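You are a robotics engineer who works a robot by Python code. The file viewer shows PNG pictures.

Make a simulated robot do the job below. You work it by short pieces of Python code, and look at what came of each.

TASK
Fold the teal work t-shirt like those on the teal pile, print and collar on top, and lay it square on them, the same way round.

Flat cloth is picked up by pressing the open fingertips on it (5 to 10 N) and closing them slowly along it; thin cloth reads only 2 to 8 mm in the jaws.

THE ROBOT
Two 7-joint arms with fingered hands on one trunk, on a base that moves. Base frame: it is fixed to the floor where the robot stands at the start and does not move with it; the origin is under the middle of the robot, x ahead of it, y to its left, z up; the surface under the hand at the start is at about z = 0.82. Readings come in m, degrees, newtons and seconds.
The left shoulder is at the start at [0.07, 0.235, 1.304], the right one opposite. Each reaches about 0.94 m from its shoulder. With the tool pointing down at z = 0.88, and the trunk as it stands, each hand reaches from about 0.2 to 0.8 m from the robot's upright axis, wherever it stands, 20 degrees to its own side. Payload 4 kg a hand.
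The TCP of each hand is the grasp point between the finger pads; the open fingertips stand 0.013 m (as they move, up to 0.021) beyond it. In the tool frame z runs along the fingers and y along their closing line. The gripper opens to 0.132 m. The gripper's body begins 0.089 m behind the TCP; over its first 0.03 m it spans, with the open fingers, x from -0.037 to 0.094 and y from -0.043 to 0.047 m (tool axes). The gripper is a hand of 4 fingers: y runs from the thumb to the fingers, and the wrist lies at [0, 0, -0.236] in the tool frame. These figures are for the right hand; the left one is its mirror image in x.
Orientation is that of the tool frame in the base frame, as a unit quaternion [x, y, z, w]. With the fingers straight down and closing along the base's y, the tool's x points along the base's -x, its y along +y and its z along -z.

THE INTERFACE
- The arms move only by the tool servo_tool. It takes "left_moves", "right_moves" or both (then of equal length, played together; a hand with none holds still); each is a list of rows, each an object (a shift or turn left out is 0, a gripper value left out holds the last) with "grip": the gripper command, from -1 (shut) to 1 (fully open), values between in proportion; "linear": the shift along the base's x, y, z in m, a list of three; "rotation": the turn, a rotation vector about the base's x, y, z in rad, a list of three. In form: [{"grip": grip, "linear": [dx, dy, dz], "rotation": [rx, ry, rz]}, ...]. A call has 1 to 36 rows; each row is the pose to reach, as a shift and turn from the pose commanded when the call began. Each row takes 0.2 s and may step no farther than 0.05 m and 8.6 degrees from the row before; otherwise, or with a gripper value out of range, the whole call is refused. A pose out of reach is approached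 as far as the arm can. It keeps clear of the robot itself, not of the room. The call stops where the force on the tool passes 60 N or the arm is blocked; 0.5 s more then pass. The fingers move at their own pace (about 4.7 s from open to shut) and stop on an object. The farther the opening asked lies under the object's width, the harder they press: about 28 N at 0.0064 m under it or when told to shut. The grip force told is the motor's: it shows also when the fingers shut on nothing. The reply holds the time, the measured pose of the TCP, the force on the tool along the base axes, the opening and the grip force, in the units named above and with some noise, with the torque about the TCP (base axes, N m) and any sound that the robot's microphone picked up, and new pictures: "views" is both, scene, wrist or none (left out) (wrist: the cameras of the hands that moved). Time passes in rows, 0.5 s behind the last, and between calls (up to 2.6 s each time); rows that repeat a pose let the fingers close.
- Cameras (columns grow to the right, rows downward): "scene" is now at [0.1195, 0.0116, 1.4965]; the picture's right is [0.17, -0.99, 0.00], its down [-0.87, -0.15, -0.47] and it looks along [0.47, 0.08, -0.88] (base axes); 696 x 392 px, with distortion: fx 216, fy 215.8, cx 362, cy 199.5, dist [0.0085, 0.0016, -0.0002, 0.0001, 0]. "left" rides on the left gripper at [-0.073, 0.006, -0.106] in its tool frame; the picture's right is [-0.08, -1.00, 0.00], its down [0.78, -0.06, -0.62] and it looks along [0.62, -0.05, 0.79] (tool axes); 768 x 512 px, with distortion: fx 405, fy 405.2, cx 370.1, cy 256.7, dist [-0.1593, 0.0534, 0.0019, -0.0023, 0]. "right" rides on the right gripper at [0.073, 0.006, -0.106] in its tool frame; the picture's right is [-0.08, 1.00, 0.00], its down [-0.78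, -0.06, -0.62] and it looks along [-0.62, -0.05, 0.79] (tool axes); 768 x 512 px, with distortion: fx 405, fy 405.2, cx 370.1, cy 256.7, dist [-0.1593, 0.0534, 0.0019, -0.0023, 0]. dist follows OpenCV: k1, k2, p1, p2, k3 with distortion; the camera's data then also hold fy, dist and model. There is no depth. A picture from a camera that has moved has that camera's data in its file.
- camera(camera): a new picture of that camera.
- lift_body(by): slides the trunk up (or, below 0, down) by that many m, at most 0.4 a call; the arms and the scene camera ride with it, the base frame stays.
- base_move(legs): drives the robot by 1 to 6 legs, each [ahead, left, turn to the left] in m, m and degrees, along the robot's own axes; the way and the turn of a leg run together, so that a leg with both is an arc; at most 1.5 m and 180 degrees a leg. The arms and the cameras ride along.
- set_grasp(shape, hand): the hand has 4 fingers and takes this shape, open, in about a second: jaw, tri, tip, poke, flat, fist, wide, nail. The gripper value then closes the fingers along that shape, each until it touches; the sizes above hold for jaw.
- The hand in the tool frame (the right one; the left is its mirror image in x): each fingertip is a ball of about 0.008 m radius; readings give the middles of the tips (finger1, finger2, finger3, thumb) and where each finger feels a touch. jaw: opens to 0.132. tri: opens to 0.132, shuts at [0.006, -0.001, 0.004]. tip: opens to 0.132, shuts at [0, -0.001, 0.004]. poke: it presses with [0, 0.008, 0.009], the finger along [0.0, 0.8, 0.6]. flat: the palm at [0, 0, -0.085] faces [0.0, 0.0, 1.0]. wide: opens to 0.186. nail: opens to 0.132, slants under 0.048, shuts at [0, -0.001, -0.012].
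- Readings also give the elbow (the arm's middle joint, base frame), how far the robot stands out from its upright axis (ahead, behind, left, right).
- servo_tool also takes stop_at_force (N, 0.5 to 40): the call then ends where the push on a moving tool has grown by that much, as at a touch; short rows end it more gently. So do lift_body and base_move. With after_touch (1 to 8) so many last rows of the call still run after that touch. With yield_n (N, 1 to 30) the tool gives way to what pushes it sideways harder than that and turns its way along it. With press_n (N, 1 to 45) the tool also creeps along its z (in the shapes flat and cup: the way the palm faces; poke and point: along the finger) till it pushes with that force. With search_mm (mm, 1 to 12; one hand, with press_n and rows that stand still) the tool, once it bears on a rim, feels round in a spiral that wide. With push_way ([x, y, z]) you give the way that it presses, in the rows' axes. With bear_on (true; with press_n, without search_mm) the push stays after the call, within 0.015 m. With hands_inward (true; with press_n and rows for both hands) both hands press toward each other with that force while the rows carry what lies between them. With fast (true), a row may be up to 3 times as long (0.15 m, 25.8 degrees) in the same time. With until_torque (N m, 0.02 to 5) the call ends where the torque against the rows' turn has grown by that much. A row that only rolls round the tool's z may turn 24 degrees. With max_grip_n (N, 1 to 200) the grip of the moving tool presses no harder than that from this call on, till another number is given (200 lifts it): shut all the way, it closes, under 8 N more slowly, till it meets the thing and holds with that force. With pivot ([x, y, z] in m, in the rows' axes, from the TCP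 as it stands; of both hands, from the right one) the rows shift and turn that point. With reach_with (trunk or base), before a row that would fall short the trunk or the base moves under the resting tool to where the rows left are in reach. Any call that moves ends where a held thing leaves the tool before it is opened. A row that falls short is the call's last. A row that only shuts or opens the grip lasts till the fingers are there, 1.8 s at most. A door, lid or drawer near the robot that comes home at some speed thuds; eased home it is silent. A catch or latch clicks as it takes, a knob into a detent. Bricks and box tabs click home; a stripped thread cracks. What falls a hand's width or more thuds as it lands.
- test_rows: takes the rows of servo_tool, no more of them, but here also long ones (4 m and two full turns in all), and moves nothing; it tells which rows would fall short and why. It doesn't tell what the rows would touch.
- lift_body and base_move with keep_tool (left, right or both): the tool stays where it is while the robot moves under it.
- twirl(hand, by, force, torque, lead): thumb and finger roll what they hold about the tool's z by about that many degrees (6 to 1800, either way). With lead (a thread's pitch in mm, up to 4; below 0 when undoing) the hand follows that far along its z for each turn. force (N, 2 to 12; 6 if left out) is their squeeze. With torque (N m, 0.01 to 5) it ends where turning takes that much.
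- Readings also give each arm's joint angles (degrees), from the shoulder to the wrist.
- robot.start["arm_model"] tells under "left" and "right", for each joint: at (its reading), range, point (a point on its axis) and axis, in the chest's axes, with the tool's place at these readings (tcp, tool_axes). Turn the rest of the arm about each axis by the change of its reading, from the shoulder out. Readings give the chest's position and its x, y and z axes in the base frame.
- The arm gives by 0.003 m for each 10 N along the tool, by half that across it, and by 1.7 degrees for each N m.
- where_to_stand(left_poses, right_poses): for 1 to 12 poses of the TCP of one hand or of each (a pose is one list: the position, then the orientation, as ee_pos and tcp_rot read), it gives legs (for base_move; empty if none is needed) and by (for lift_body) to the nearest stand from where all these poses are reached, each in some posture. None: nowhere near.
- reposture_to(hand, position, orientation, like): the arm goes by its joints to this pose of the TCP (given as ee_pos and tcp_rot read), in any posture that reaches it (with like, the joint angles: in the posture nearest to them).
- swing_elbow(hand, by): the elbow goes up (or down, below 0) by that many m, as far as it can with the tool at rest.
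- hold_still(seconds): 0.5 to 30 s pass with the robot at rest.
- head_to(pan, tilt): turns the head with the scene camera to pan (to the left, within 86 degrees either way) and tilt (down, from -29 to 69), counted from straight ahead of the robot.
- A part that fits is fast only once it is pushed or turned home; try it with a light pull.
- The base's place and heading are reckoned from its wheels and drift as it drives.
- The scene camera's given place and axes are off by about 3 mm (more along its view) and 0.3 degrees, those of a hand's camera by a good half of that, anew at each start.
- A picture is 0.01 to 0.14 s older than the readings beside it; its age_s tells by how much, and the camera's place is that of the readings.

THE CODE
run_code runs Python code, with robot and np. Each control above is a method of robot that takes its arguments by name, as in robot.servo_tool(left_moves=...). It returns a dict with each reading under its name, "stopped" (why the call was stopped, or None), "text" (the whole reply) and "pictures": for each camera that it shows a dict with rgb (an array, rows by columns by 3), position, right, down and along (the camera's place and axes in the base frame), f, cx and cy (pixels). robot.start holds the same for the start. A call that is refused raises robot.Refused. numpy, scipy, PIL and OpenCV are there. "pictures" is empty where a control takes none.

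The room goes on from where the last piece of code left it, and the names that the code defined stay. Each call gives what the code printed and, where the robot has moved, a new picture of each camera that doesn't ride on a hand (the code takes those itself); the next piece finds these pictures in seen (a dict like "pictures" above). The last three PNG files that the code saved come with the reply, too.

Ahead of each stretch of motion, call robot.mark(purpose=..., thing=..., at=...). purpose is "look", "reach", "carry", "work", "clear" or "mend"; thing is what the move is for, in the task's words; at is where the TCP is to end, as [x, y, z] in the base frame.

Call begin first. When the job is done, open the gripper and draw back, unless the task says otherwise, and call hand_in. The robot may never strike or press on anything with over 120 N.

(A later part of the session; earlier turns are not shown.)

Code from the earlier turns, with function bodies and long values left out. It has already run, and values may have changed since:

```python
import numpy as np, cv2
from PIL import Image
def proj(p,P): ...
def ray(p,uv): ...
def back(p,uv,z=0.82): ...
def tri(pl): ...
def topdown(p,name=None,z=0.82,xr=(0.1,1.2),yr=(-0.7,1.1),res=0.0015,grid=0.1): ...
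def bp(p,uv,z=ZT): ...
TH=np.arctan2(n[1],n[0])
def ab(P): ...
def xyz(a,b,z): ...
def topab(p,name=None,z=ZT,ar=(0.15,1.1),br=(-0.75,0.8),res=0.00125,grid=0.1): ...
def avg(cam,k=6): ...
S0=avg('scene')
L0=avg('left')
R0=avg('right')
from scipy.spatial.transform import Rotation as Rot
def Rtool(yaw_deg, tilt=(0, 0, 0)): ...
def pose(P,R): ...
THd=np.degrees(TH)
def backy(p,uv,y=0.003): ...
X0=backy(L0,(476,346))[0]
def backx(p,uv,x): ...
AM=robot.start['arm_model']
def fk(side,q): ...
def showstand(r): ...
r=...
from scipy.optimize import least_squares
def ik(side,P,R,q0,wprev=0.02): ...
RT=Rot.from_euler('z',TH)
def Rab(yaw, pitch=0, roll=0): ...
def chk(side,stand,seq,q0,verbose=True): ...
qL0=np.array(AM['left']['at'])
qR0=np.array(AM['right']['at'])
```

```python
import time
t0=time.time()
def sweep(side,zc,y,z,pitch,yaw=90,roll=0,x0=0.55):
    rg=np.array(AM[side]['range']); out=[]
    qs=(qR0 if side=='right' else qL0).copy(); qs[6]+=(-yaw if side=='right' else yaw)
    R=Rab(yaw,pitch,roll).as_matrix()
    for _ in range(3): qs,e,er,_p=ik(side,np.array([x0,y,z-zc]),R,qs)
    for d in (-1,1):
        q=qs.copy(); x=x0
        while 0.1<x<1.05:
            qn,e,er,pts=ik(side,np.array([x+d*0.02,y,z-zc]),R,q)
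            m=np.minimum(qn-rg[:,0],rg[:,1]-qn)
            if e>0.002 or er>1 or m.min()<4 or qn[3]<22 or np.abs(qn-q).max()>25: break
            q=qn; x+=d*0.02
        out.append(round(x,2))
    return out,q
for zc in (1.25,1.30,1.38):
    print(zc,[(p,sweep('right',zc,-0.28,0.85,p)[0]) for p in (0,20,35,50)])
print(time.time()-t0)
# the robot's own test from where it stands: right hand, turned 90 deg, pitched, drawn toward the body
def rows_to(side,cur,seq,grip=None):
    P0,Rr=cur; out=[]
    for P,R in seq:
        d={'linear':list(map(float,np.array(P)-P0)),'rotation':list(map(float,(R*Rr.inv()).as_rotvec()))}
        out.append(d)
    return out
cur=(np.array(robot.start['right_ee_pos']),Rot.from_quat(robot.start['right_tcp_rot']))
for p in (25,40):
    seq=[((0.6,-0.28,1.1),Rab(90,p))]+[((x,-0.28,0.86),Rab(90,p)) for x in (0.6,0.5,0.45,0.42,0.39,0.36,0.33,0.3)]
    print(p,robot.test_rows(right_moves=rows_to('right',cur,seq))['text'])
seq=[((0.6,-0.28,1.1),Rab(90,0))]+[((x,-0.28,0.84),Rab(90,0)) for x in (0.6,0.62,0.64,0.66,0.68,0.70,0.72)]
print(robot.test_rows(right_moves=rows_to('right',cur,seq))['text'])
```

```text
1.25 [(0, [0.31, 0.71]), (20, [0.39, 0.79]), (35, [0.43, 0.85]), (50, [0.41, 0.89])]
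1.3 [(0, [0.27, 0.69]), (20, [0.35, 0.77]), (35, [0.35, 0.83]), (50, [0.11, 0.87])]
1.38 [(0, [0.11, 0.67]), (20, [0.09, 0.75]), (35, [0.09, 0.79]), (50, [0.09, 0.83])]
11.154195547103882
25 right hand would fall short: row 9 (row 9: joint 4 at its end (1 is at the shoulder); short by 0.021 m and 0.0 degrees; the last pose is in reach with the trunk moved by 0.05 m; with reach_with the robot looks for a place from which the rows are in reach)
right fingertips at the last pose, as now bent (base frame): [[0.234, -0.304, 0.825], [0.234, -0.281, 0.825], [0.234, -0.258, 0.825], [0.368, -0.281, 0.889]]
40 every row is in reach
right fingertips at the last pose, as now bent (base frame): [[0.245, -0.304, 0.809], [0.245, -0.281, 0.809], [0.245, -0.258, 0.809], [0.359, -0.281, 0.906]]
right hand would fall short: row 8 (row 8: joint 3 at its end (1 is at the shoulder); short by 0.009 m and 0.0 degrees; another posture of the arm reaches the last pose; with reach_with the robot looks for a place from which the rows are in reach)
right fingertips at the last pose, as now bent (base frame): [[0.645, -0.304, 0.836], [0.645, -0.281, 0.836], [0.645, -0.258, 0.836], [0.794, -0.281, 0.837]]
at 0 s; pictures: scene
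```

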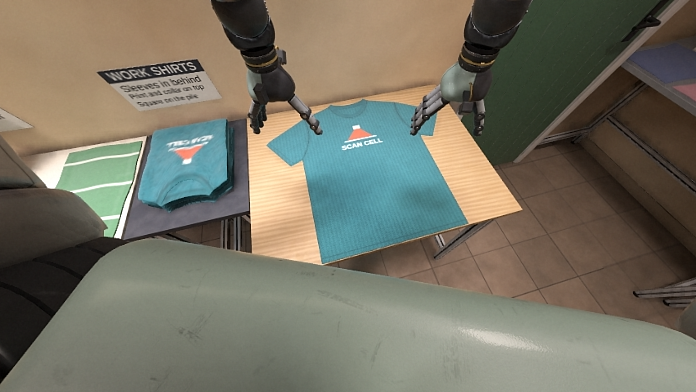

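```python
ZC=0.823
print('hem corner L',ab(back(L0,(436,279),ZC)).round(3),'armpit R',ab(back(R0,(383,276),ZC)).round(3))
ST=dict(robot.start)
def upd(r):
    for k,v in r.items():
        if k not in('pictures',): ST[k]=v
    return r
def stand():
    x,y,h=ST['robot x, y, heading']; q=ab([x,y,0]); return np.array([q[0],q[1],h-THd])
def leg_to(a,b,h):
    s=stand(); d=np.array([a-s[0],b-s[1]]); th=np.radians(h-s[2]); ang=np.radians(s[2])+th/2
    k=1 if abs(th)<1e-6 else (th/2)/np.sin(th/2)
    v=k*np.array([d[0]*np.cos(ang)+d[1]*np.sin(ang),-d[0]*np.sin(ang)+d[1]*np.cos(ang)])
    return [float(v[0]),float(v[1]),float(np.degrees(th))]
def cur(side): return ab(ST[side+'_ee_pos']), RT.inv()*Rot.from_quat(ST[side+'_tcp_rot'])
def rep(r=None):
    if r is not None: print('stopped:',r.get('stopped'),'t',r.get('time_s'))
    print('stand',stand().round(3),'chest z',ST['chest position'][2])
    for s in ('left','right'):
        P,R=cur(s); M=R.as_matrix()
        print(s,P.round(3),'z',M[:,2].round(2),'y',M[:,1].round(2),'F',np.round(ab(ST[s+'_contact_force']),1),'w',ST[s+'_width'],'f',ST[s+'_finger_force'],'q',np.round(ST[s+'_joint angles']))
leg=leg_to(0.16,-0.22,50); print(leg)
robot.mark(purpose='reach',thing='teal work t-shirt',at=[float(v) for v in xyz(0.895,-0.063,0.835)])
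r=upd(robot.base_move(legs=[leg])); print(r['text']); rep(r)
S1=avg('scene'); topab(S1,'td.png',z=ZC)
```

```text
hem corner L [0.272 0.042 0.823] armpit R [ 0.699 -0.457  0.823]
[0.11258796478526006, -0.27046139761758853, 74.5257244601861]
time_s: 3.8
left_ee_pos: [0.1177, 0.4028, 1.1097]
left_tcp_rot: [-0.605, 0.796, -0.002, -0.002]
left_contact_force: [0.2, 0.4, 0.0]
left_ft_torque: [-0.07, 0.04, -0.02]
left_width: 0.1319
left_finger_force: 0.0
left_shape: jaw
left_fingertips: [[-0.0231, 0.0738, 0.0048], [0.0, 0.0735, 0.0048], [0.0228, 0.0741, 0.0046], [-0.0002, -0.0758, 0.004]]
left_joint angles: [132.9, 42.3, -127.1, 111.7, -73.3, 26.2, -117.4]
left_elbow: [-0.1249, 0.248, 1.4768]
right_ee_pos: [0.4948, 0.3548, 1.1222]
right_tcp_rot: [-0.61, 0.792, 0.003, 0.0]
right_contact_force: [-0.1, 0.0, -0.2]
right_ft_torque: [0.0, -0.01, 0.01]
right_width: 0.1319
right_finger_force: 0.1
right_shape: jaw
right_fingertips: [[0.0233, 0.0741, 0.0046], [0.0001, 0.0738, 0.0047], [-0.023, 0.0745, 0.0047], [0.0001, -0.0754, 0.0035]]
right_joint angles: [127.0, 21.2, -121.2, 96.9, -69.4, 31.7, 72.0]
right_elbow: [0.6511, 0.1059, 1.4921]
trunk travel left (down, up): [-0.784, 0.156]
robot x, y, heading: [0.2345, -0.1421, 75.3]
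stands out: [0.6, 0.29, 0.53, 0.41]
chest position: [0.2371, -0.1377, 1.3043]
chest axes: [[0.2584, 0.966, -0.0033], [-0.966, 0.2584, -0.0005], [0.0004, 0.0033, 1.0]]
head pan, tilt: [9.5, 61.5]
cut short: leg 1
stopped: None t 3.8
stand [ 0.154 -0.227 50.574] chest z 1.3043
left [0.275 0.317 1.11 ] z [-0. -0. -1.] y [-0.76  0.65 -0.  ] F [0.3 0.3 0. ] w 0.1319 f 0.0 q [ 133.   42. -127.  112.  -73.   26. -117.]
right [0.598 0.115 1.122] z [-0.    0.01 -1.  ] y [-0.77  0.64  0.  ] F [-0.1  0.  -0.2] w 0.1319 f 0.1 q [ 127.   21. -121.   97.  -69.   32.   72.]
at 4 s; pictures: scene, td.png
```

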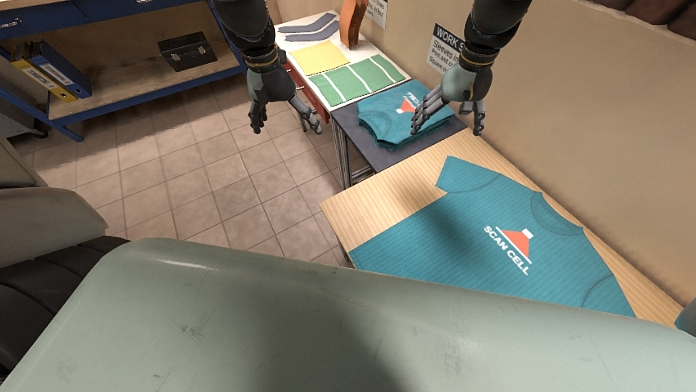

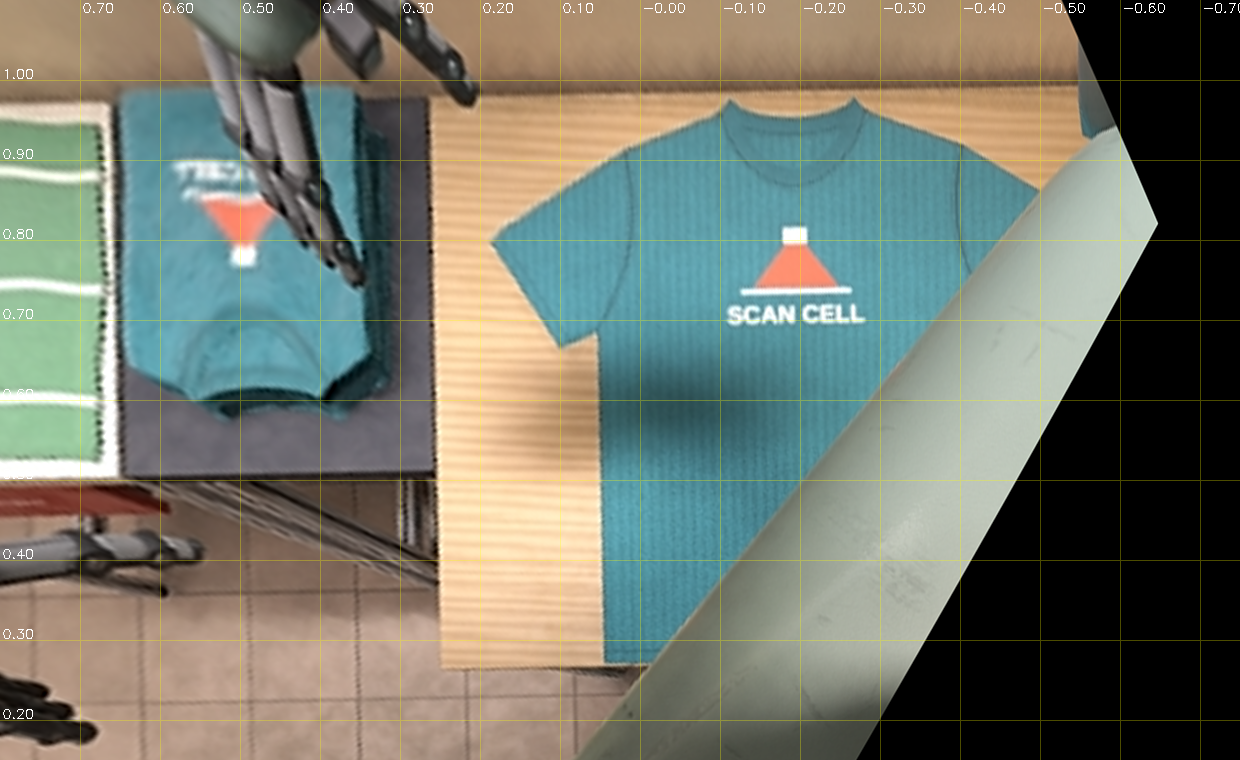

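```python
from scipy.spatial.transform import Slerp
from scipy.interpolate import PchipInterpolator
GR={'left':1.0,'right':1.0}
def g_of(w): return float(np.clip(2*w/0.132-1,-1,1))
def build(paths,step=0.04,rstep=7.5,nmin=1,smooth=True,hold=0,ease=True):
    """paths: {side:[(P_ab,R_ab,grip or None),...]} same number of waypoints; returns rows per side"""
    K=len(next(iter(paths.values()))); D={}
    for s,w in paths.items():
        P0,R0_=cur(s); Ps=np.array([P0]+[np.array(x[0],float) for x in w]); Rs=Rot.concatenate([R0_]+[x[1] for x in w])
        gs=[GR[s]]
        for x in w: gs.append(gs[-1] if len(x)<3 or x[2] is None else x[2])
        D[s]=(Ps,Rs,np.array(gs))
    seg=np.array([max(max(np.linalg.norm(D[s][0][k+1]-D[s][0][k])/step,np.degrees((D[s][1][k+1]*D[s][1][k].inv()).magnitude())/rstep,0.2) for s in D) for k in range(K)])
    u=np.concatenate([[0],np.cumsum(seg)]); uu=np.linspace(0,u[-1],400); F={}
    for s,(Ps,Rs,gs) in D.items():
        F[s]=((PchipInterpolator(u,Ps) if smooth and K>1 else (lambda v,Ps=Ps: np.stack([np.interp(v,u,Ps[:,i]) for i in range(3)],-1))),Slerp(u,Rs))
    cost=np.zeros(399)
    for s in D:
        Pp=F[s][0](uu); Rr=F[s][1](uu)
        cost=np.maximum(cost,np.maximum(np.linalg.norm(np.diff(Pp,axis=0),axis=1)/step,np.degrees((Rr[1:]*Rr[:-1].inv()).magnitude())/rstep))
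    C=np.concatenate([[0],np.cumsum(cost+1e-9)]); N=max(nmin,int(np.ceil(C[-1])))
    w=np.ones(N)
    if ease and N>=3: w=np.concatenate([[0.5],np.ones(N-1),[0.5]])
    us=np.clip(np.interp(np.cumsum(w)/w.sum()*C[-1],C,uu),0,u[-1])
    out={}
    for s,(Ps,Rs,gs) in D.items():
        Pp=F[s][0](us); Rr=F[s][1](us); g=np.interp(us,u,gs); rows=[]
        for i in range(len(us)):
            d=Pp[i]-Ps[0]
            rows.append({'grip':float(g[i]),'linear':[float(v) for v in xyz(*d)],'rotation':[float(v) for v in RT.apply((Rr[i]*Rs[0].inv()).as_rotvec())]})
        rows+= [rows[-1]]*hold
        out[s+'_moves']=rows
    return out
def test(rows):
    r=robot.test_rows(**rows); txt=[l for l in r['text'].split('\n') if 'fingertips at' not in l]; print(len(next(iter(rows.values()))),'rows:',' | '.join(txt)); return 'short' not in r['text']
def go(rows,**kw):
    r=upd(robot.servo_tool(**rows,**kw))
    for k,v in rows.items(): GR[k[:-6]]=v[-1]['grip']
    rep(r)
    extra=[l for l in r['text'].split('\n') if not any(l.startswith(p) for p in ('time_s','left_','right_','trunk','robot x','stands','chest','head'))]
    if extra: print(extra)
    return r
W1=g_of(0.07)
PL=np.array([0.322,-0.061,0.92]); PR=np.array([0.888,-0.052,0.92])
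rows=build({'left':[(PL,Rab(181),W1)],'right':[(PR,Rab(181),W1)]},step=0.045,rstep=8)
ok=test(rows)
rows2=build({'left':[(PL,Rab(181),W1),(PL-[0,0,0.09],Rab(181))],'right':[(PR,Rab(181),W1),(PR-[0,0,0.09],Rab(181))]},step=0.045,rstep=8)
ok2=test(rows2)
print(rows['left_moves'][-1],rows['right_moves'][-1])
```

```text
18 rows: every row is in reach
20 rows: every row is in reach
{'grip': 0.06060606060606055, 'linear': [0.20029396321455376, -0.32352302125395394, -0.18969999999999987], 'rotation': [0.003784577707485313, 0.006024455780043231, 2.290779222492565]} {'grip': 0.06060606060606055, 'linear': [0.3335388768161741, -0.030604526319507108, -0.20220000000000005], 'rotation': [0.0016756435283107713, -0.007338097409735602, 2.277971900260056]}
at 4 s; pictures: scene
```

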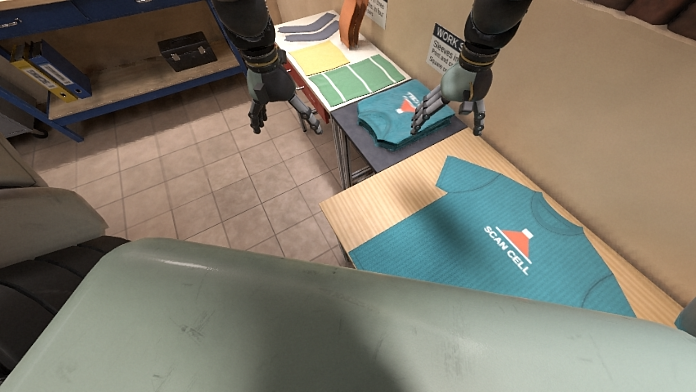

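```python
R1=avg('right'); L1=avg('left')
Image.fromarray(R1['rgb']).save('right.png')
Image.fromarray(np.hstack([cv2.resize(S0['rgb'][40:130,85:235],None,fx=5,fy=5,interpolation=cv2.INTER_CUBIC),cv2.resize(S1['rgb'][10:100,410:500],None,fx=5,fy=5,interpolation=cv2.INTER_CUBIC)])).save('sign.png')
topab(R1,'td.png',z=ZC)
```

```text
at 4 s; pictures: right.png, sign.png, td.png
```

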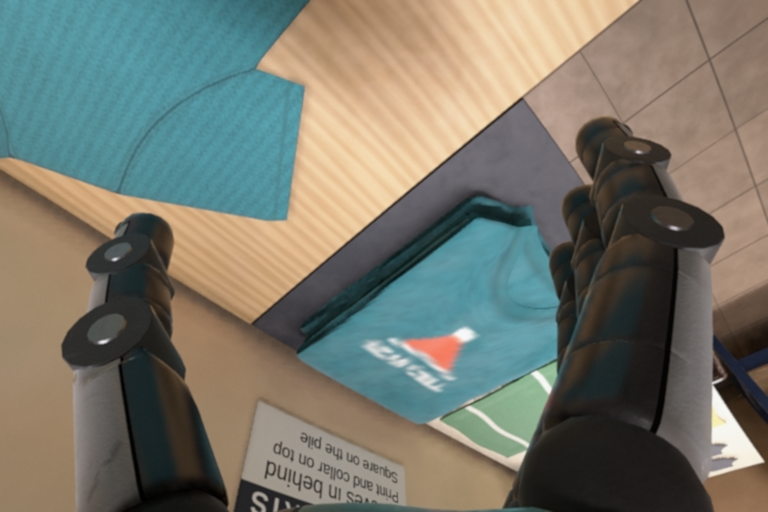

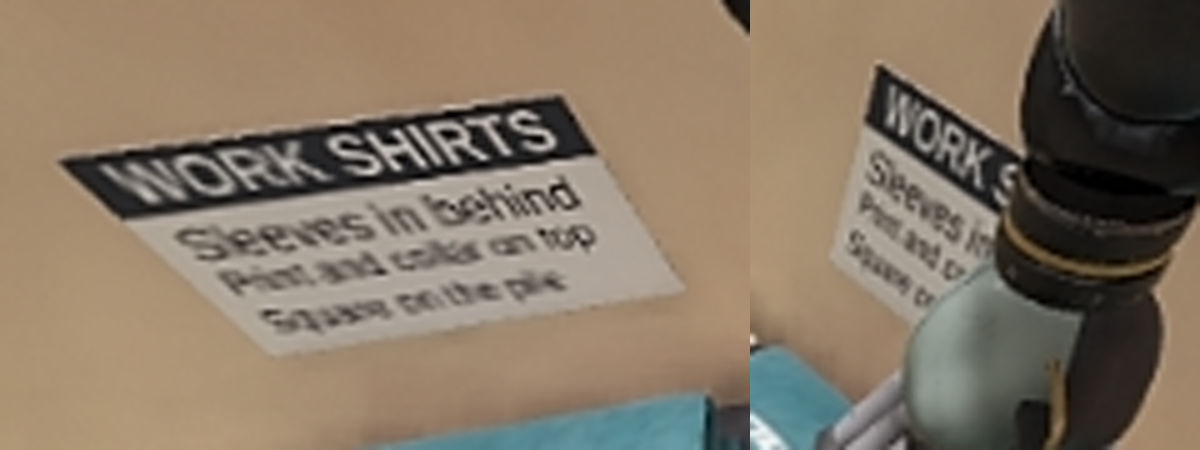

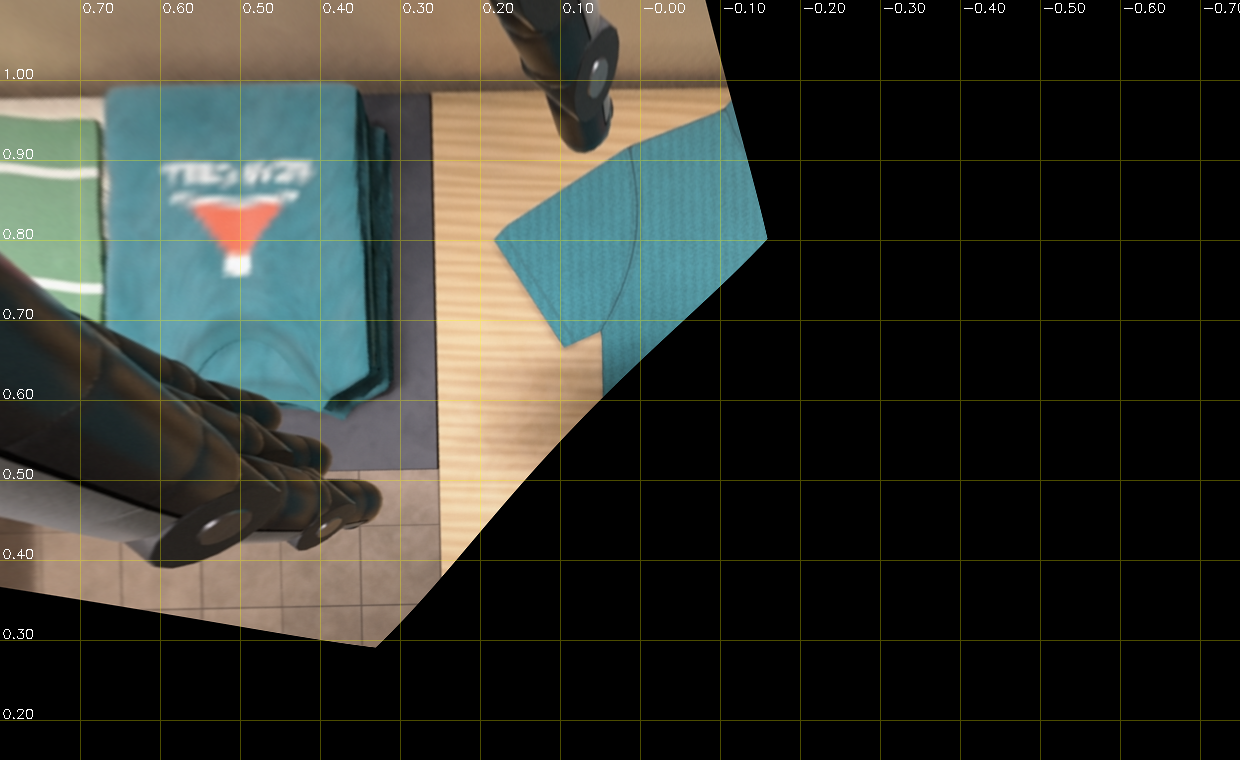

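```python
def P_(pl,nm):
    X,e=tri(pl); print(nm,ab(X).round(3),e); return ab(X)
P_([(S1,(410+(830-750)/5-0.4,10+261/5-0.4)),(R1,(404,466))],'sign bl')
P_([(S0,(85+275/5-0.4,40+357/5-0.4)),(R1,(404,466))],'sign bl')
P_([(S0,(85+685/5-0.4,40+289/5-0.4)),(R1,(259,400))],'sign br')
def mappix(p,a,b,z=ZC): return proj(p,xyz(a,b,z))
def mp(c,r): return (1.1-r*0.00125,0.8-c*0.00125)
for nm,s,r_ in [('white sq',(243,256),(237,265)),('near right corner',(369,355),(367,374)),('far right',(353,88),(353,84)),('far left',(124,90),(107,88)),('sleeve tip',(491,243),(495,240)),('armpit',(598,333),(601,331))]:
    P_([(S1,mappix(S1,*mp(*s))),(R1,mappix(R1,*mp(*r_)))],nm)
topab(R1,'td.png',z=0.868,ar=(0.5,1.05),br=(0.2,0.7),res=0.0006,grid=0.05)
```

```text
sign bl [0.986 0.607 0.925] [array([ 0.3, -0.4]), array([ 0.6, -0.9])]
sign bl [0.951 0.561 0.953] [array([0.4, 0.5]), array([-0.4,  1.1])]
sign br [0.919 0.268 0.978] [array([0.2, 0.3]), array([-0.3,  0.9])]
white sq [0.746 0.458 0.865] [array([-0. , -0.1]), array([-0.1, -0.2])]
near right corner [0.621 0.301 0.879] [array([-0.1, -0.3]), array([-0.7, -0.9])]
far right [1.143 0.457 0.689] [array([-0. , -0.1]), array([-0.1, -0.1])]
far left [0.931 0.588 0.874] [array([ 0.2, -0.4]), array([ 0.3, -0.9])]
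sleeve tip [0.796 0.183 0.826] [array([0.8, 0.1]), array([2.6, 0.1])]
armpit [0.684 0.05  0.826] [array([0.6, 0.1]), array([ 2.3, -0. ])]
at 4 s; pictures: td.png
```

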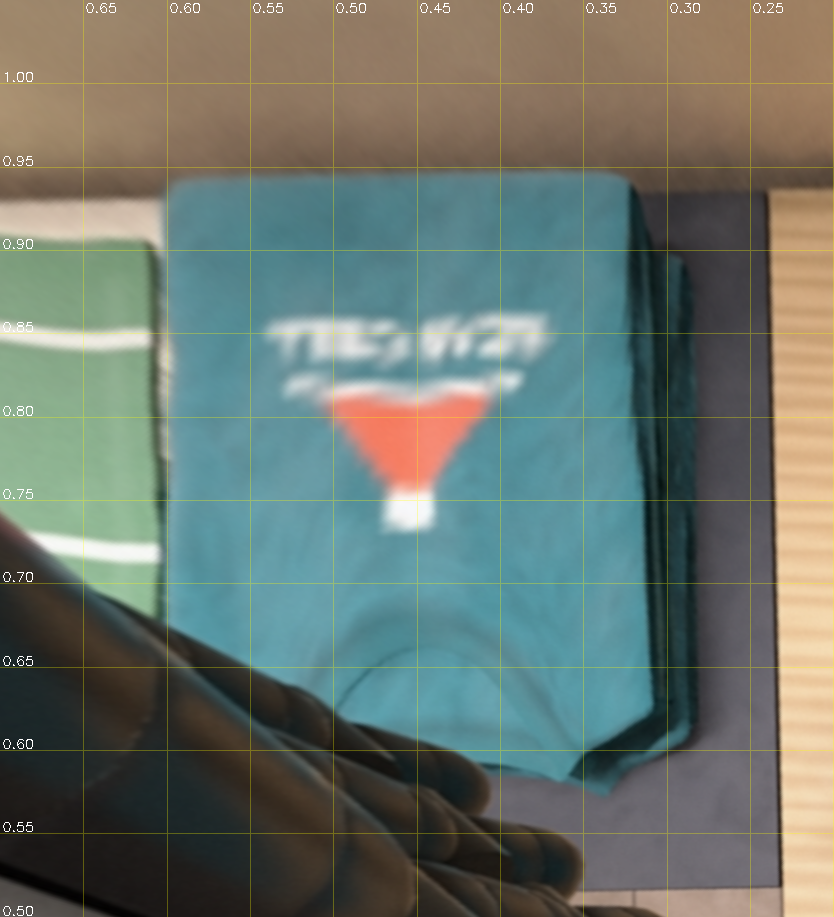

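```python
PL=np.array([0.322,-0.062,0.90]); PR=np.array([0.888,-0.051,0.90])
rows=build({'left':[(PL,Rab(181),W1)],'right':[(PR,Rab(1),W1)]},step=0.045,rstep=8)
rows2=build({'left':[(PL,Rab(181),W1),(PL-[0,0,0.07],Rab(181))],'right':[(PR,Rab(1),W1),(PR-[0,0,0.07],Rab(1))]},step=0.045,rstep=8)
if test(rows2):
    robot.mark(purpose='reach',thing='teal work t-shirt, left fold line at shoulder and hem',at=[float(v) for v in xyz(0.888,-0.051,0.835)])
    r=go(rows)
    L2=avg('left',3); R2=avg('right',3)
    Image.fromarray(np.hstack([L2['rgb'],R2['rgb']])).save('w.png')
    a1=topab(L2,z=ZC,ar=(0.2,0.6),br=(-0.3,0.2),res=0.0008,grid=0.05); a2=topab(R2,z=ZC,ar=(0.65,1.05),br=(-0.3,0.2),res=0.0008,grid=0.05)
    Image.fromarray(np.hstack([a1,a2])).save('td.png')
```

```text
19 rows: every row is in reach
stopped: None t 8.6
stand [ 0.153 -0.227 50.574] chest z 1.3043
left [ 0.322 -0.063  0.9  ] z [ 0.  0. -1.] y [ 0.01 -1.    0.  ] F [0.4 0.1 0. ] w 0.0692 f 0.1 q [  95.   -7. -113.  130.  -68.  -11.   84.]
right [ 0.888 -0.052  0.9  ] z [ 0.   -0.01 -1.  ] y [-0.02  1.   -0.01] F [ 0.1 -0.2 -0.2] w 0.0697 f 0.1 q [  96.   46. -122.   65.  -66.   15.   70.]
["left joints allow a turn about the tool's z of: [260.0, -90.0]", "right joints allow a turn about the tool's z of: [110.0, -250.0]"]
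at 9 s; pictures: scene, w.png, td.png
```

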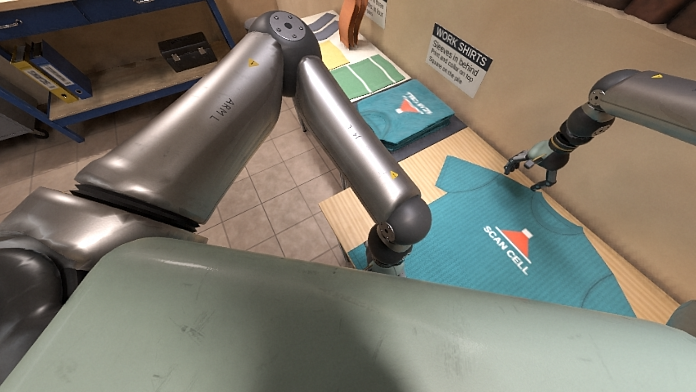

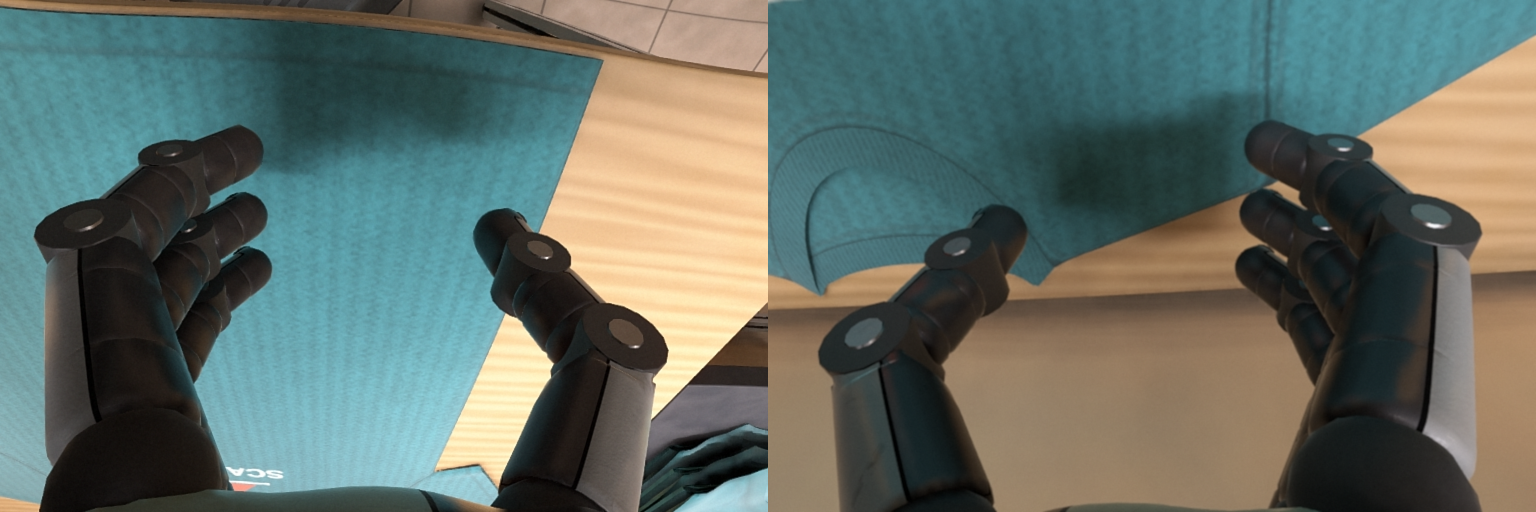

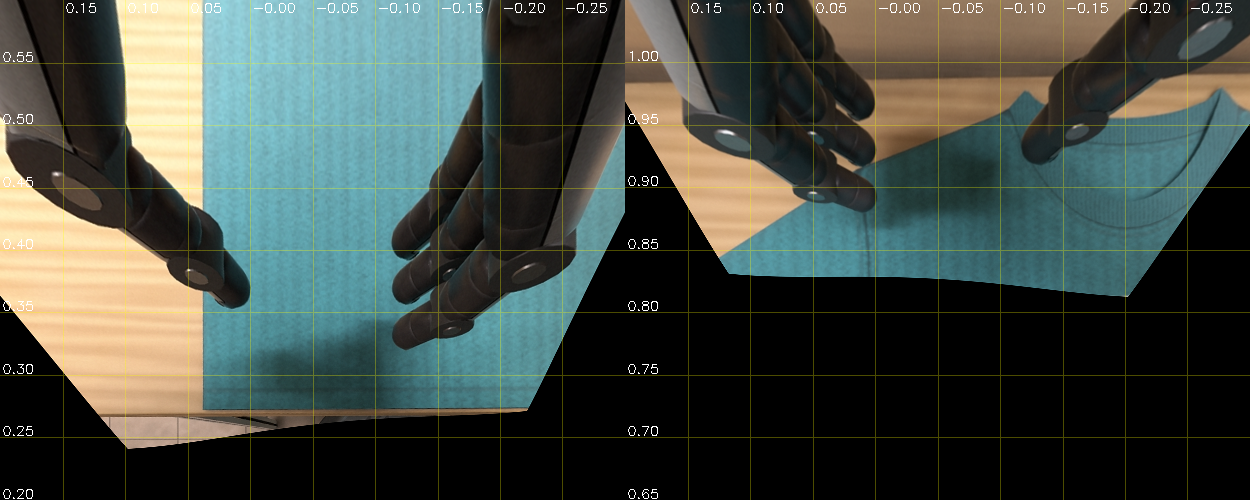

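```python
PL=np.array([0.322,-0.066,0.853]); PR=np.array([0.885,-0.0555,0.853])
r=go(build({'left':[(PL,Rab(181))],'right':[(PR,Rab(1))]},step=0.025))
def still(sides,gs):
    return {s+'_moves':[{'grip':float(GR[s] if g is None else g),'linear':[0,0,0],'rotation':[0,0,0]} for g in gs] for s in sides}
r=go(still(('left','right'),[None]*7),press_n=7)
print(r['text'])
```

```text
stopped: None t 9.5
stand [ 0.154 -0.227 50.574] chest z 1.3048
left [ 0.322 -0.066  0.853] z [-0.  0. -1.] y [ 0.02 -1.   -0.  ] F [-0.2 -0.2  0. ] w 0.0692 f 0.0 q [  90.   -9. -120.  125.  -65.  -16.   81.]
right [ 0.885 -0.056  0.854] z [-0.  0. -1.] y [-0.02  1.    0.  ] F [ 0.1 -0.6  0. ] w 0.07 f 0.1 q [  90.   45. -121.   63.  -62.   14.   70.]
["left joints allow a turn about the tool's z of: [210.0, -90.0]", "right joints allow a turn about the tool's z of: [110.0, -250.0]"]
stopped: None t 11.2
stand [ 0.153 -0.227 50.574] chest z 1.3046
left [ 0.321 -0.067  0.838] z [-0. -0. -1.] y [ 0.02 -1.    0.  ] F [ 0.3 -0.1  0.2] w 0.0692 f 0.0 q [  88.   -9. -122.  123.  -64.  -18.   79.]
right [ 0.886 -0.056  0.837] z [-0.    0.01 -1.  ] y [-0.02  1.    0.01] F [ 0.4 -0.7  3. ] w 0.07 f 0.0 q [  88.   44. -121.   60.  -60.   14.   70.]
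["left joints allow a turn about the tool's z of: [190.0, -90.0]", "right joints allow a turn about the tool's z of: [120.0, -250.0]"]
time_s: 11.2
left_ee_pos: [0.3198, 0.0736, 0.8385]
left_tcp_rot: [0.974, 0.226, -0.001, 0.001]
left_contact_force: [0.3, 0.0, 0.2]
left_mean force: [0.19, 0.11, -0.07]
left_ft_torque: [0.01, 0.05, 0.0]
left_width: 0.0692
left_finger_force: 0.0
left_shape: jaw
left_fingertips: [[-0.0235, 0.0423, 0.005], [-0.0005, 0.0431, 0.0053], [0.0228, 0.0428, 0.0043], [0.0001, -0.0438, 0.0042]]
left_joint angles: [88.0, -9.0, -121.5, 122.8, -64.0, -18.1, 79.2]
left_elbow: [0.192, 0.292, 1.2769]
right_ee_pos: [0.8276, 0.3199, 0.8374]
right_tcp_rot: [-0.222, 0.975, 0.004, -0.002]
right_contact_force: [0.7, -0.5, 3.0]
right_mean force: [0.23, -0.1, 0.62]
right_ft_torque: [0.09, 0.1, -0.01]
right_width: 0.07
right_finger_force: 0.0
right_shape: jaw
right_fingertips: [[0.023, 0.0434, 0.0051], [0.0001, 0.0428, 0.0049], [-0.0221, 0.0427, 0.0051], [0.0004, -0.0439, 0.0034]]
right_joint angles: [88.0, 44.2, -121.1, 60.5, -59.7, 14.2, 69.9]
right_elbow: [0.767, 0.0652, 1.279]
left joints allow a turn about the tool's z of: [190.0, -90.0]
right joints allow a turn about the tool's z of: [120.0, -250.0]
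trunk travel left (down, up): [-0.784, 0.156]
robot x, y, heading: [0.2344, -0.1421, 75.3]
stands out: [0.67, 0.29, 0.3, 0.54]
chest position: [0.2397, -0.1389, 1.3046]
chest axes: [[0.2586, 0.966, -0.003], [-0.966, 0.2586, 0.0015], [0.0022, 0.0025, 1.0]]
head pan, tilt: [9.5, 61.5]
at 11 s; pictures: scene
```

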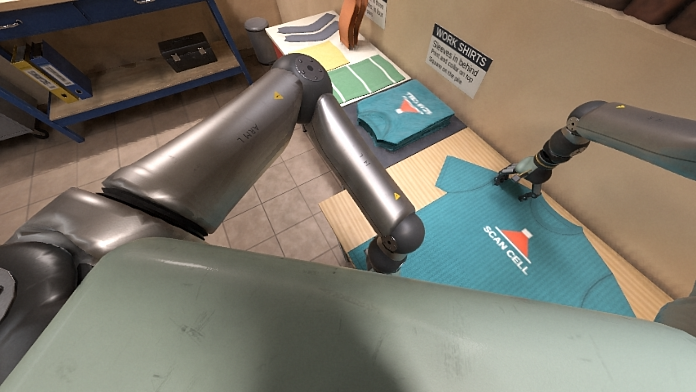

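```python
gs=[None]*6+list(np.linspace(W1,-1,14)[1:])+[-1]*3
r=go(still(('left','right'),gs),press_n=7)
print([l for l in r['text'].split('\n') if 'touch' in l or 'fingertips' in l or 'mean' in l])
def wrist(name='w.png',k=2,al=1.3):
    a=avg('left',k); b=avg('right',k)
    Image.fromarray(cv2.convertScaleAbs(np.hstack([a['rgb'],b['rgb']]),alpha=al)).save(name); return a,b
L3,R3=wrist()
```

```text
stopped: None t 20.2
stand [ 0.153 -0.227 50.574] chest z 1.3045
left [ 0.321 -0.066  0.836] z [-0. -0. -1.] y [ 0.02 -1.    0.  ] F [0.8 0.8 8.3] w 0.0073 f 28.0 q [  88.   -9. -122.  122.  -64.  -18.   78.]
right [ 0.885 -0.055  0.836] z [ 0.    0.01 -1.  ] y [-0.01  1.    0.01] F [0.1 0.  7.4] w 0.0081 f 28.0 q [  88.   44. -121.   60.  -60.   14.   70.]
["left joints allow a turn about the tool's z of: [180.0, -100.0]", "right joints allow a turn about the tool's z of: [120.0, -250.0]"]
['left_mean force: [0.41, 0.57, 6.49]', 'left_fingertips: [[-0.0237, 0.0019, 0.0011], [0.0001, 0.0135, 0.0052], [0.0233, 0.0037, 0.0023], [0.0001, -0.005, -0.0009]]', 'right_mean force: [0.17, -0.13, 6.81]', 'right_fingertips: [[0.0232, 0.0083, 0.0044], [-0.0001, 0.012, 0.0038], [-0.0231, 0.0066, 0.0027], [0.0, -0.0066, 0.0012]]']
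at 20 s; pictures: scene, w.png
```

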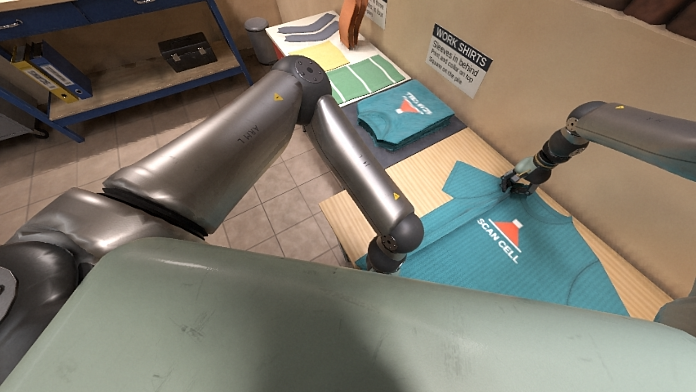

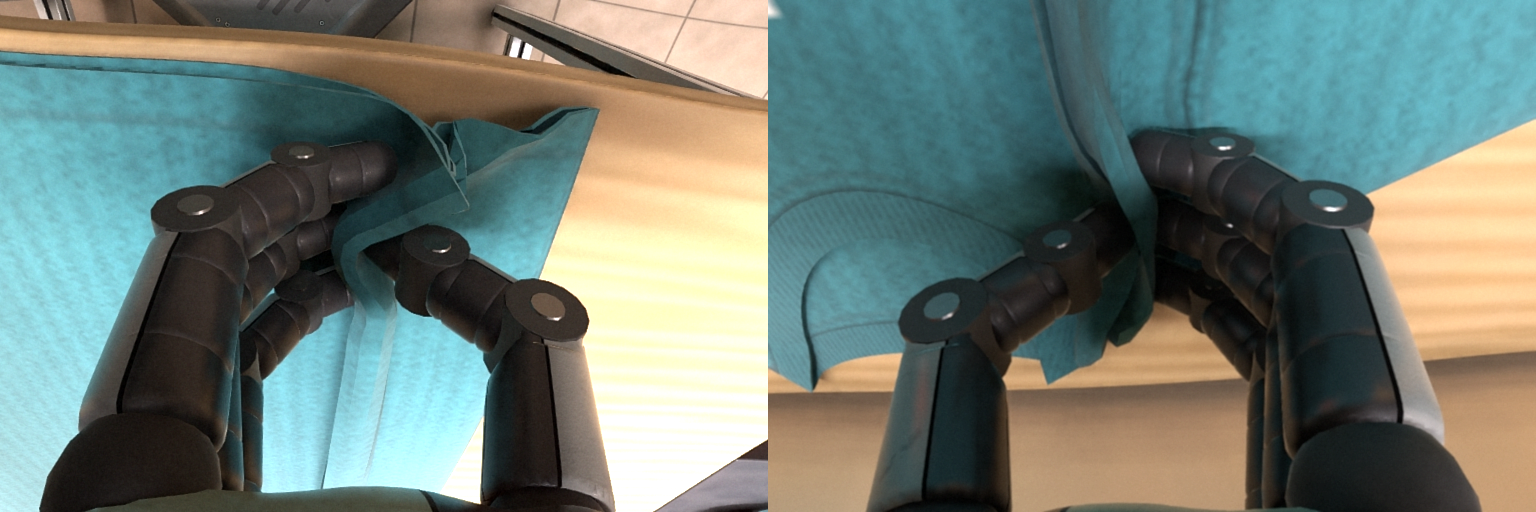

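```python
Pl,_=cur('left'); Pr,_=cur('right'); C0=(Pl+Pr)/2; HALF=np.linalg.norm(Pr-Pl)/2; print(C0,HALF)
def pair(C,th,phi,half=None,g=None):
    half=HALF if half is None else half
    d=np.array([np.cos(np.radians(th)),np.sin(np.radians(th)),0]); Rz=Rot.from_euler('z',th,degrees=True)
    return (np.array(C)-half*d,Rz*Rab(180,0,phi),g),(np.array(C)+half*d,Rz*Rab(0,0,phi),g)
def pairpath(W):
    ps=[pair(*w) for w in W]; return {'left':[p[0] for p in ps],'right':[p[1] for p in ps]}
s=stand(); hd=np.radians(s[2]); fw=np.array([np.cos(hd),np.sin(hd)]); lf=np.array([-np.sin(hd),np.cos(hd)])
Ct=s[:2]+0.63*fw-0.05*lf; tht=s[2]-90
W=[]
for f_,z_ in [(0.0,0.88),(0.06,0.96),(0.2,1.06),(0.42,1.17),(0.7,1.28),(1.0,1.365)]:
    c=C0[:2]+(Ct-C0[:2])*f_; W.append(([c[0],c[1],z_],1+(tht-1)*f_,40*f_))
rows=build(pairpath(W),step=0.035)
dist=[np.linalg.norm(ST['right_ee_pos']+np.array(b['linear'])-ST['left_ee_pos']-np.array(a['linear'])) for a,b in zip(rows['left_moves'],rows['right_moves'])]
print(np.round(dist,3))
if test(rows):
    robot.mark(purpose='work',thing='teal work t-shirt: lift by the fold line to turn it print down',at=[float(v) for v in xyz(*pair(*W[-1])[1][0])])
    r=go(rows); L4,R4=wrist()
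```

```text
[ 0.60319585 -0.06049814  0.83595   ] 0.281873863634073
[0.564 0.564 0.564 0.564 0.564 0.563 0.563 0.564 0.564 0.564 0.564 0.564
 0.564 0.564 0.564 0.564 0.564 0.564 0.564 0.564 0.563 0.564 0.564]
23 rows: every row is in reach
stopped: None t 25.6
stand [ 0.153 -0.227 50.574] chest z 1.3047
left [0.375 0.408 1.362] z [ 0.41  0.5  -0.76] y [-0.48 -0.59 -0.65] F [ 2.3 -1.4 -1. ] w 0.0025 f 28.1 q [ 151.   39. -121.  102.  -70.   12.  -29.]
right [0.81  0.048 1.362] z [ 0.4   0.5  -0.77] y [0.49 0.6  0.64] F [-1.7  1.1 -0.6] w 0.0053 f 27.8 q [ 148.   50. -116.   98.  -76.   10.  135.]
["left joints allow a turn about the tool's z of: [150.0, -200.0]", "right joints allow a turn about the tool's z of: [40.0, -310.0]"]
at 27 s; pictures: scene, w.png
```

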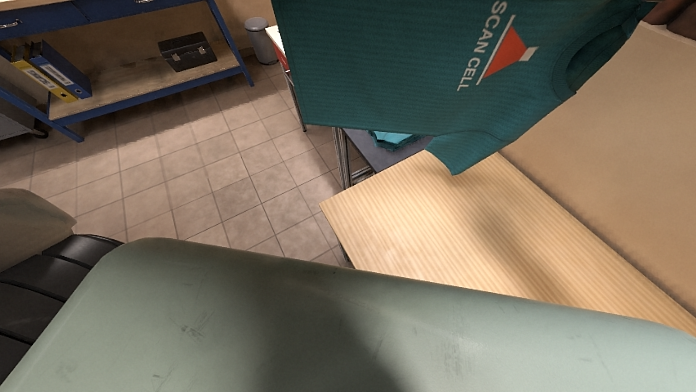

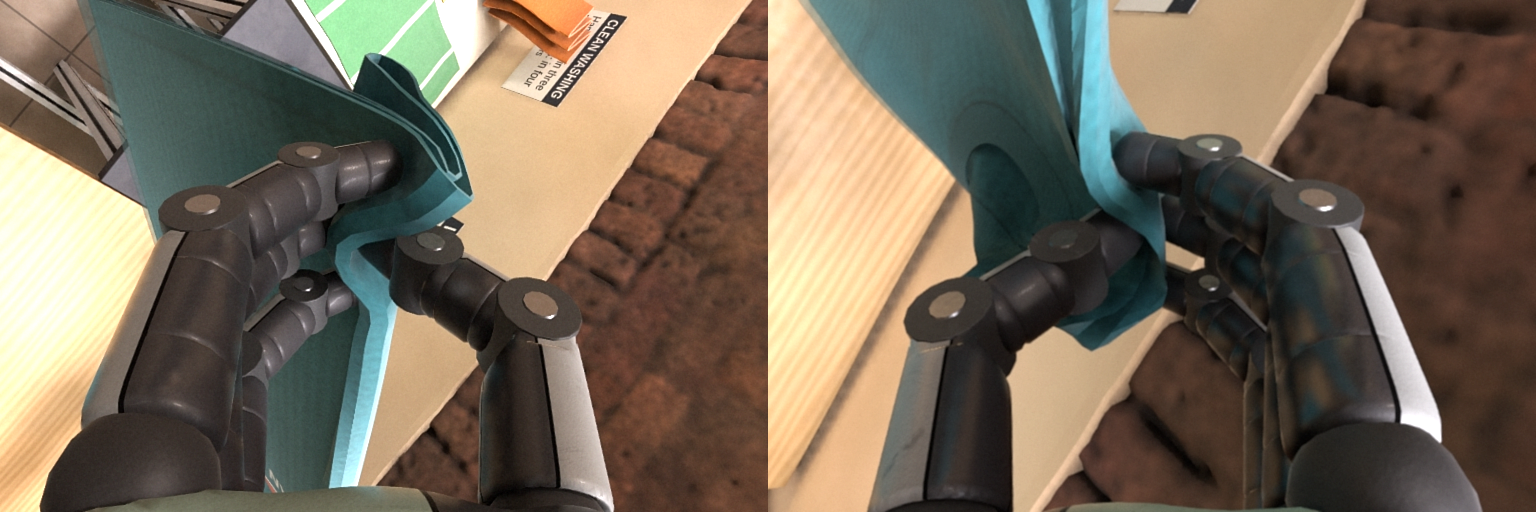

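```python
leg=leg_to(0.035,-0.14,0); print(leg)
robot.mark(purpose='work',thing='teal work t-shirt: bring it square over the table',at=[float(v) for v in xyz(0.665,-0.47,1.362)])
r=upd(robot.base_move(legs=[leg])); rep(r); print([l for l in r['text'].split('\n')][-3:])
S2=avg('scene',3); topab(S2,'td.png',z=ZC)
```

```text
[-0.07223131416911743, 0.13367239073982434, -50.574275539813904]
stopped: None t 29.8
stand [ 0.036 -0.143 -0.726] chest z 1.3047
left [0.67  0.09  1.362] z [ 0.65 -0.   -0.76] y [-0.76  0.   -0.65] F [ 0.2 -2.4 -1.1] w 0.0022 f 28.0 q [ 151.   39. -121.  102.  -70.   12.  -29.]
right [ 0.666 -0.474  1.362] z [ 0.64  0.01 -0.77] y [ 0.77 -0.    0.64] F [-0.4  2.2 -0.6] w 0.0048 f 28.3 q [ 148.   50. -116.   97.  -76.   10.  135.]
['chest position: [0.0977, -0.111, 1.3047]', 'chest axes: [[0.9121, 0.41, -0.0031], [-0.41, 0.9121, 0.0001], [0.0028, 0.0012, 1.0]]', 'head pan, tilt: [9.5, 61.5]']
at 31 s; pictures: scene, td.png
```

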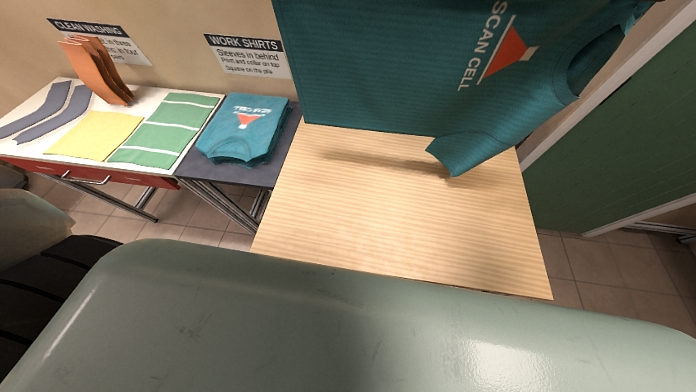

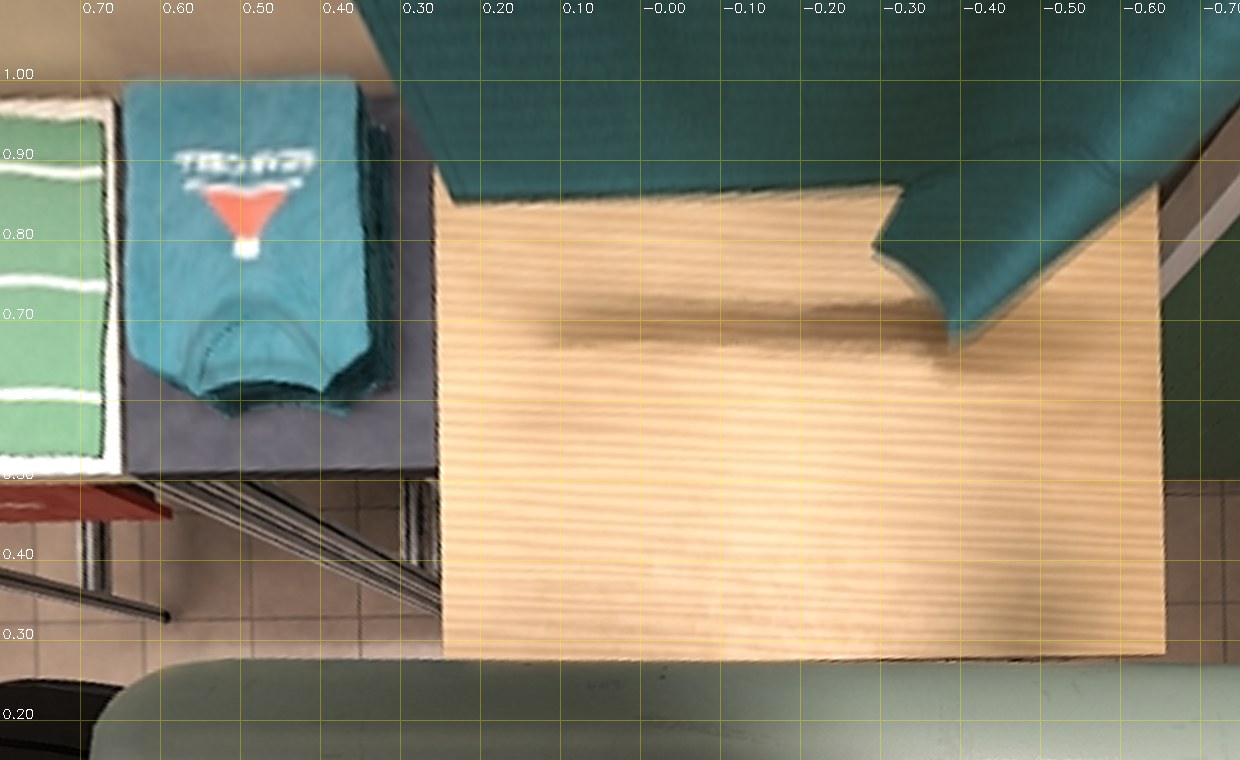

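```python
BC=-0.14; TH1=-89.5
W=[([0.80,-0.16,1.37],TH1,52),([0.915,BC,1.35],TH1,60)]
rows=build(pairpath(W),step=0.04)
Wall=W+[([0.82,BC,1.30],TH1,55),([0.70,BC,1.21],TH1,48),([0.55,BC,1.06],TH1,42),([0.42,BC,0.92],TH1,42),([0.36,BC,0.86],TH1,45),([0.34,BC,0.85],TH1,45)]
test(build(pairpath(Wall),step=0.048))
if test(rows):
    robot.mark(purpose='work',thing='teal work t-shirt: lay it print down with the first side folded on top',at=[float(v) for v in xyz(*pair(*Wall[-1])[1][0])])
    r=go(rows)
    S=avg('scene',3); Image.fromarray(cv2.resize(S['rgb'][0:260,260:620],None,fx=3,fy=3,interpolation=cv2.INTER_CUBIC)).save('s.png'); L4,R4=wrist()
```

```text
23 rows: left hand would fall short: row 17, 18, 19, 20, 21, 22, 23 (row 17: joint 4 at its end (1 is at the shoulder); short by 0.01 m and 0.0 degrees; another posture of the arm reaches the last pose; with reach_with the robot looks for a place from which the rows are in reach) | right hand would fall short: row 18, 19, 20, 21, 22, 23 (row 18: joint 4 at its end (1 is at the shoulder); short by 0.035 m and 0.0 degrees; another posture of the arm reaches the last pose; with reach_with the robot looks for a place from which the rows are in reach)
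8 rows: every row is in reach
stopped: None t 34.9
stand [ 0.036 -0.143 -0.726] chest z 1.3048
left [0.913 0.142 1.35 ] z [ 0.86  0.   -0.5 ] y [-0.5  -0.   -0.86] F [ 0.4 -2.9 -1.1] w 0.0022 f 28.4 q [ 127.   30. -124.   65.  -42.   -2.  -49.]
right [ 0.917 -0.42   1.35 ] z [ 0.86  0.01 -0.51] y [0.51 0.01 0.86] F [-1.1  2.2 -0.4] w 0.0048 f 28.1 q [ 124.   29. -118.   61.  -43.   -2.  127.]
["left joints allow a turn about the tool's z of: [130.0, -360.0]", "right joints allow a turn about the tool's z of: [280.0, -310.0]"]
at 37 s; pictures: scene, s.png, w.png
```

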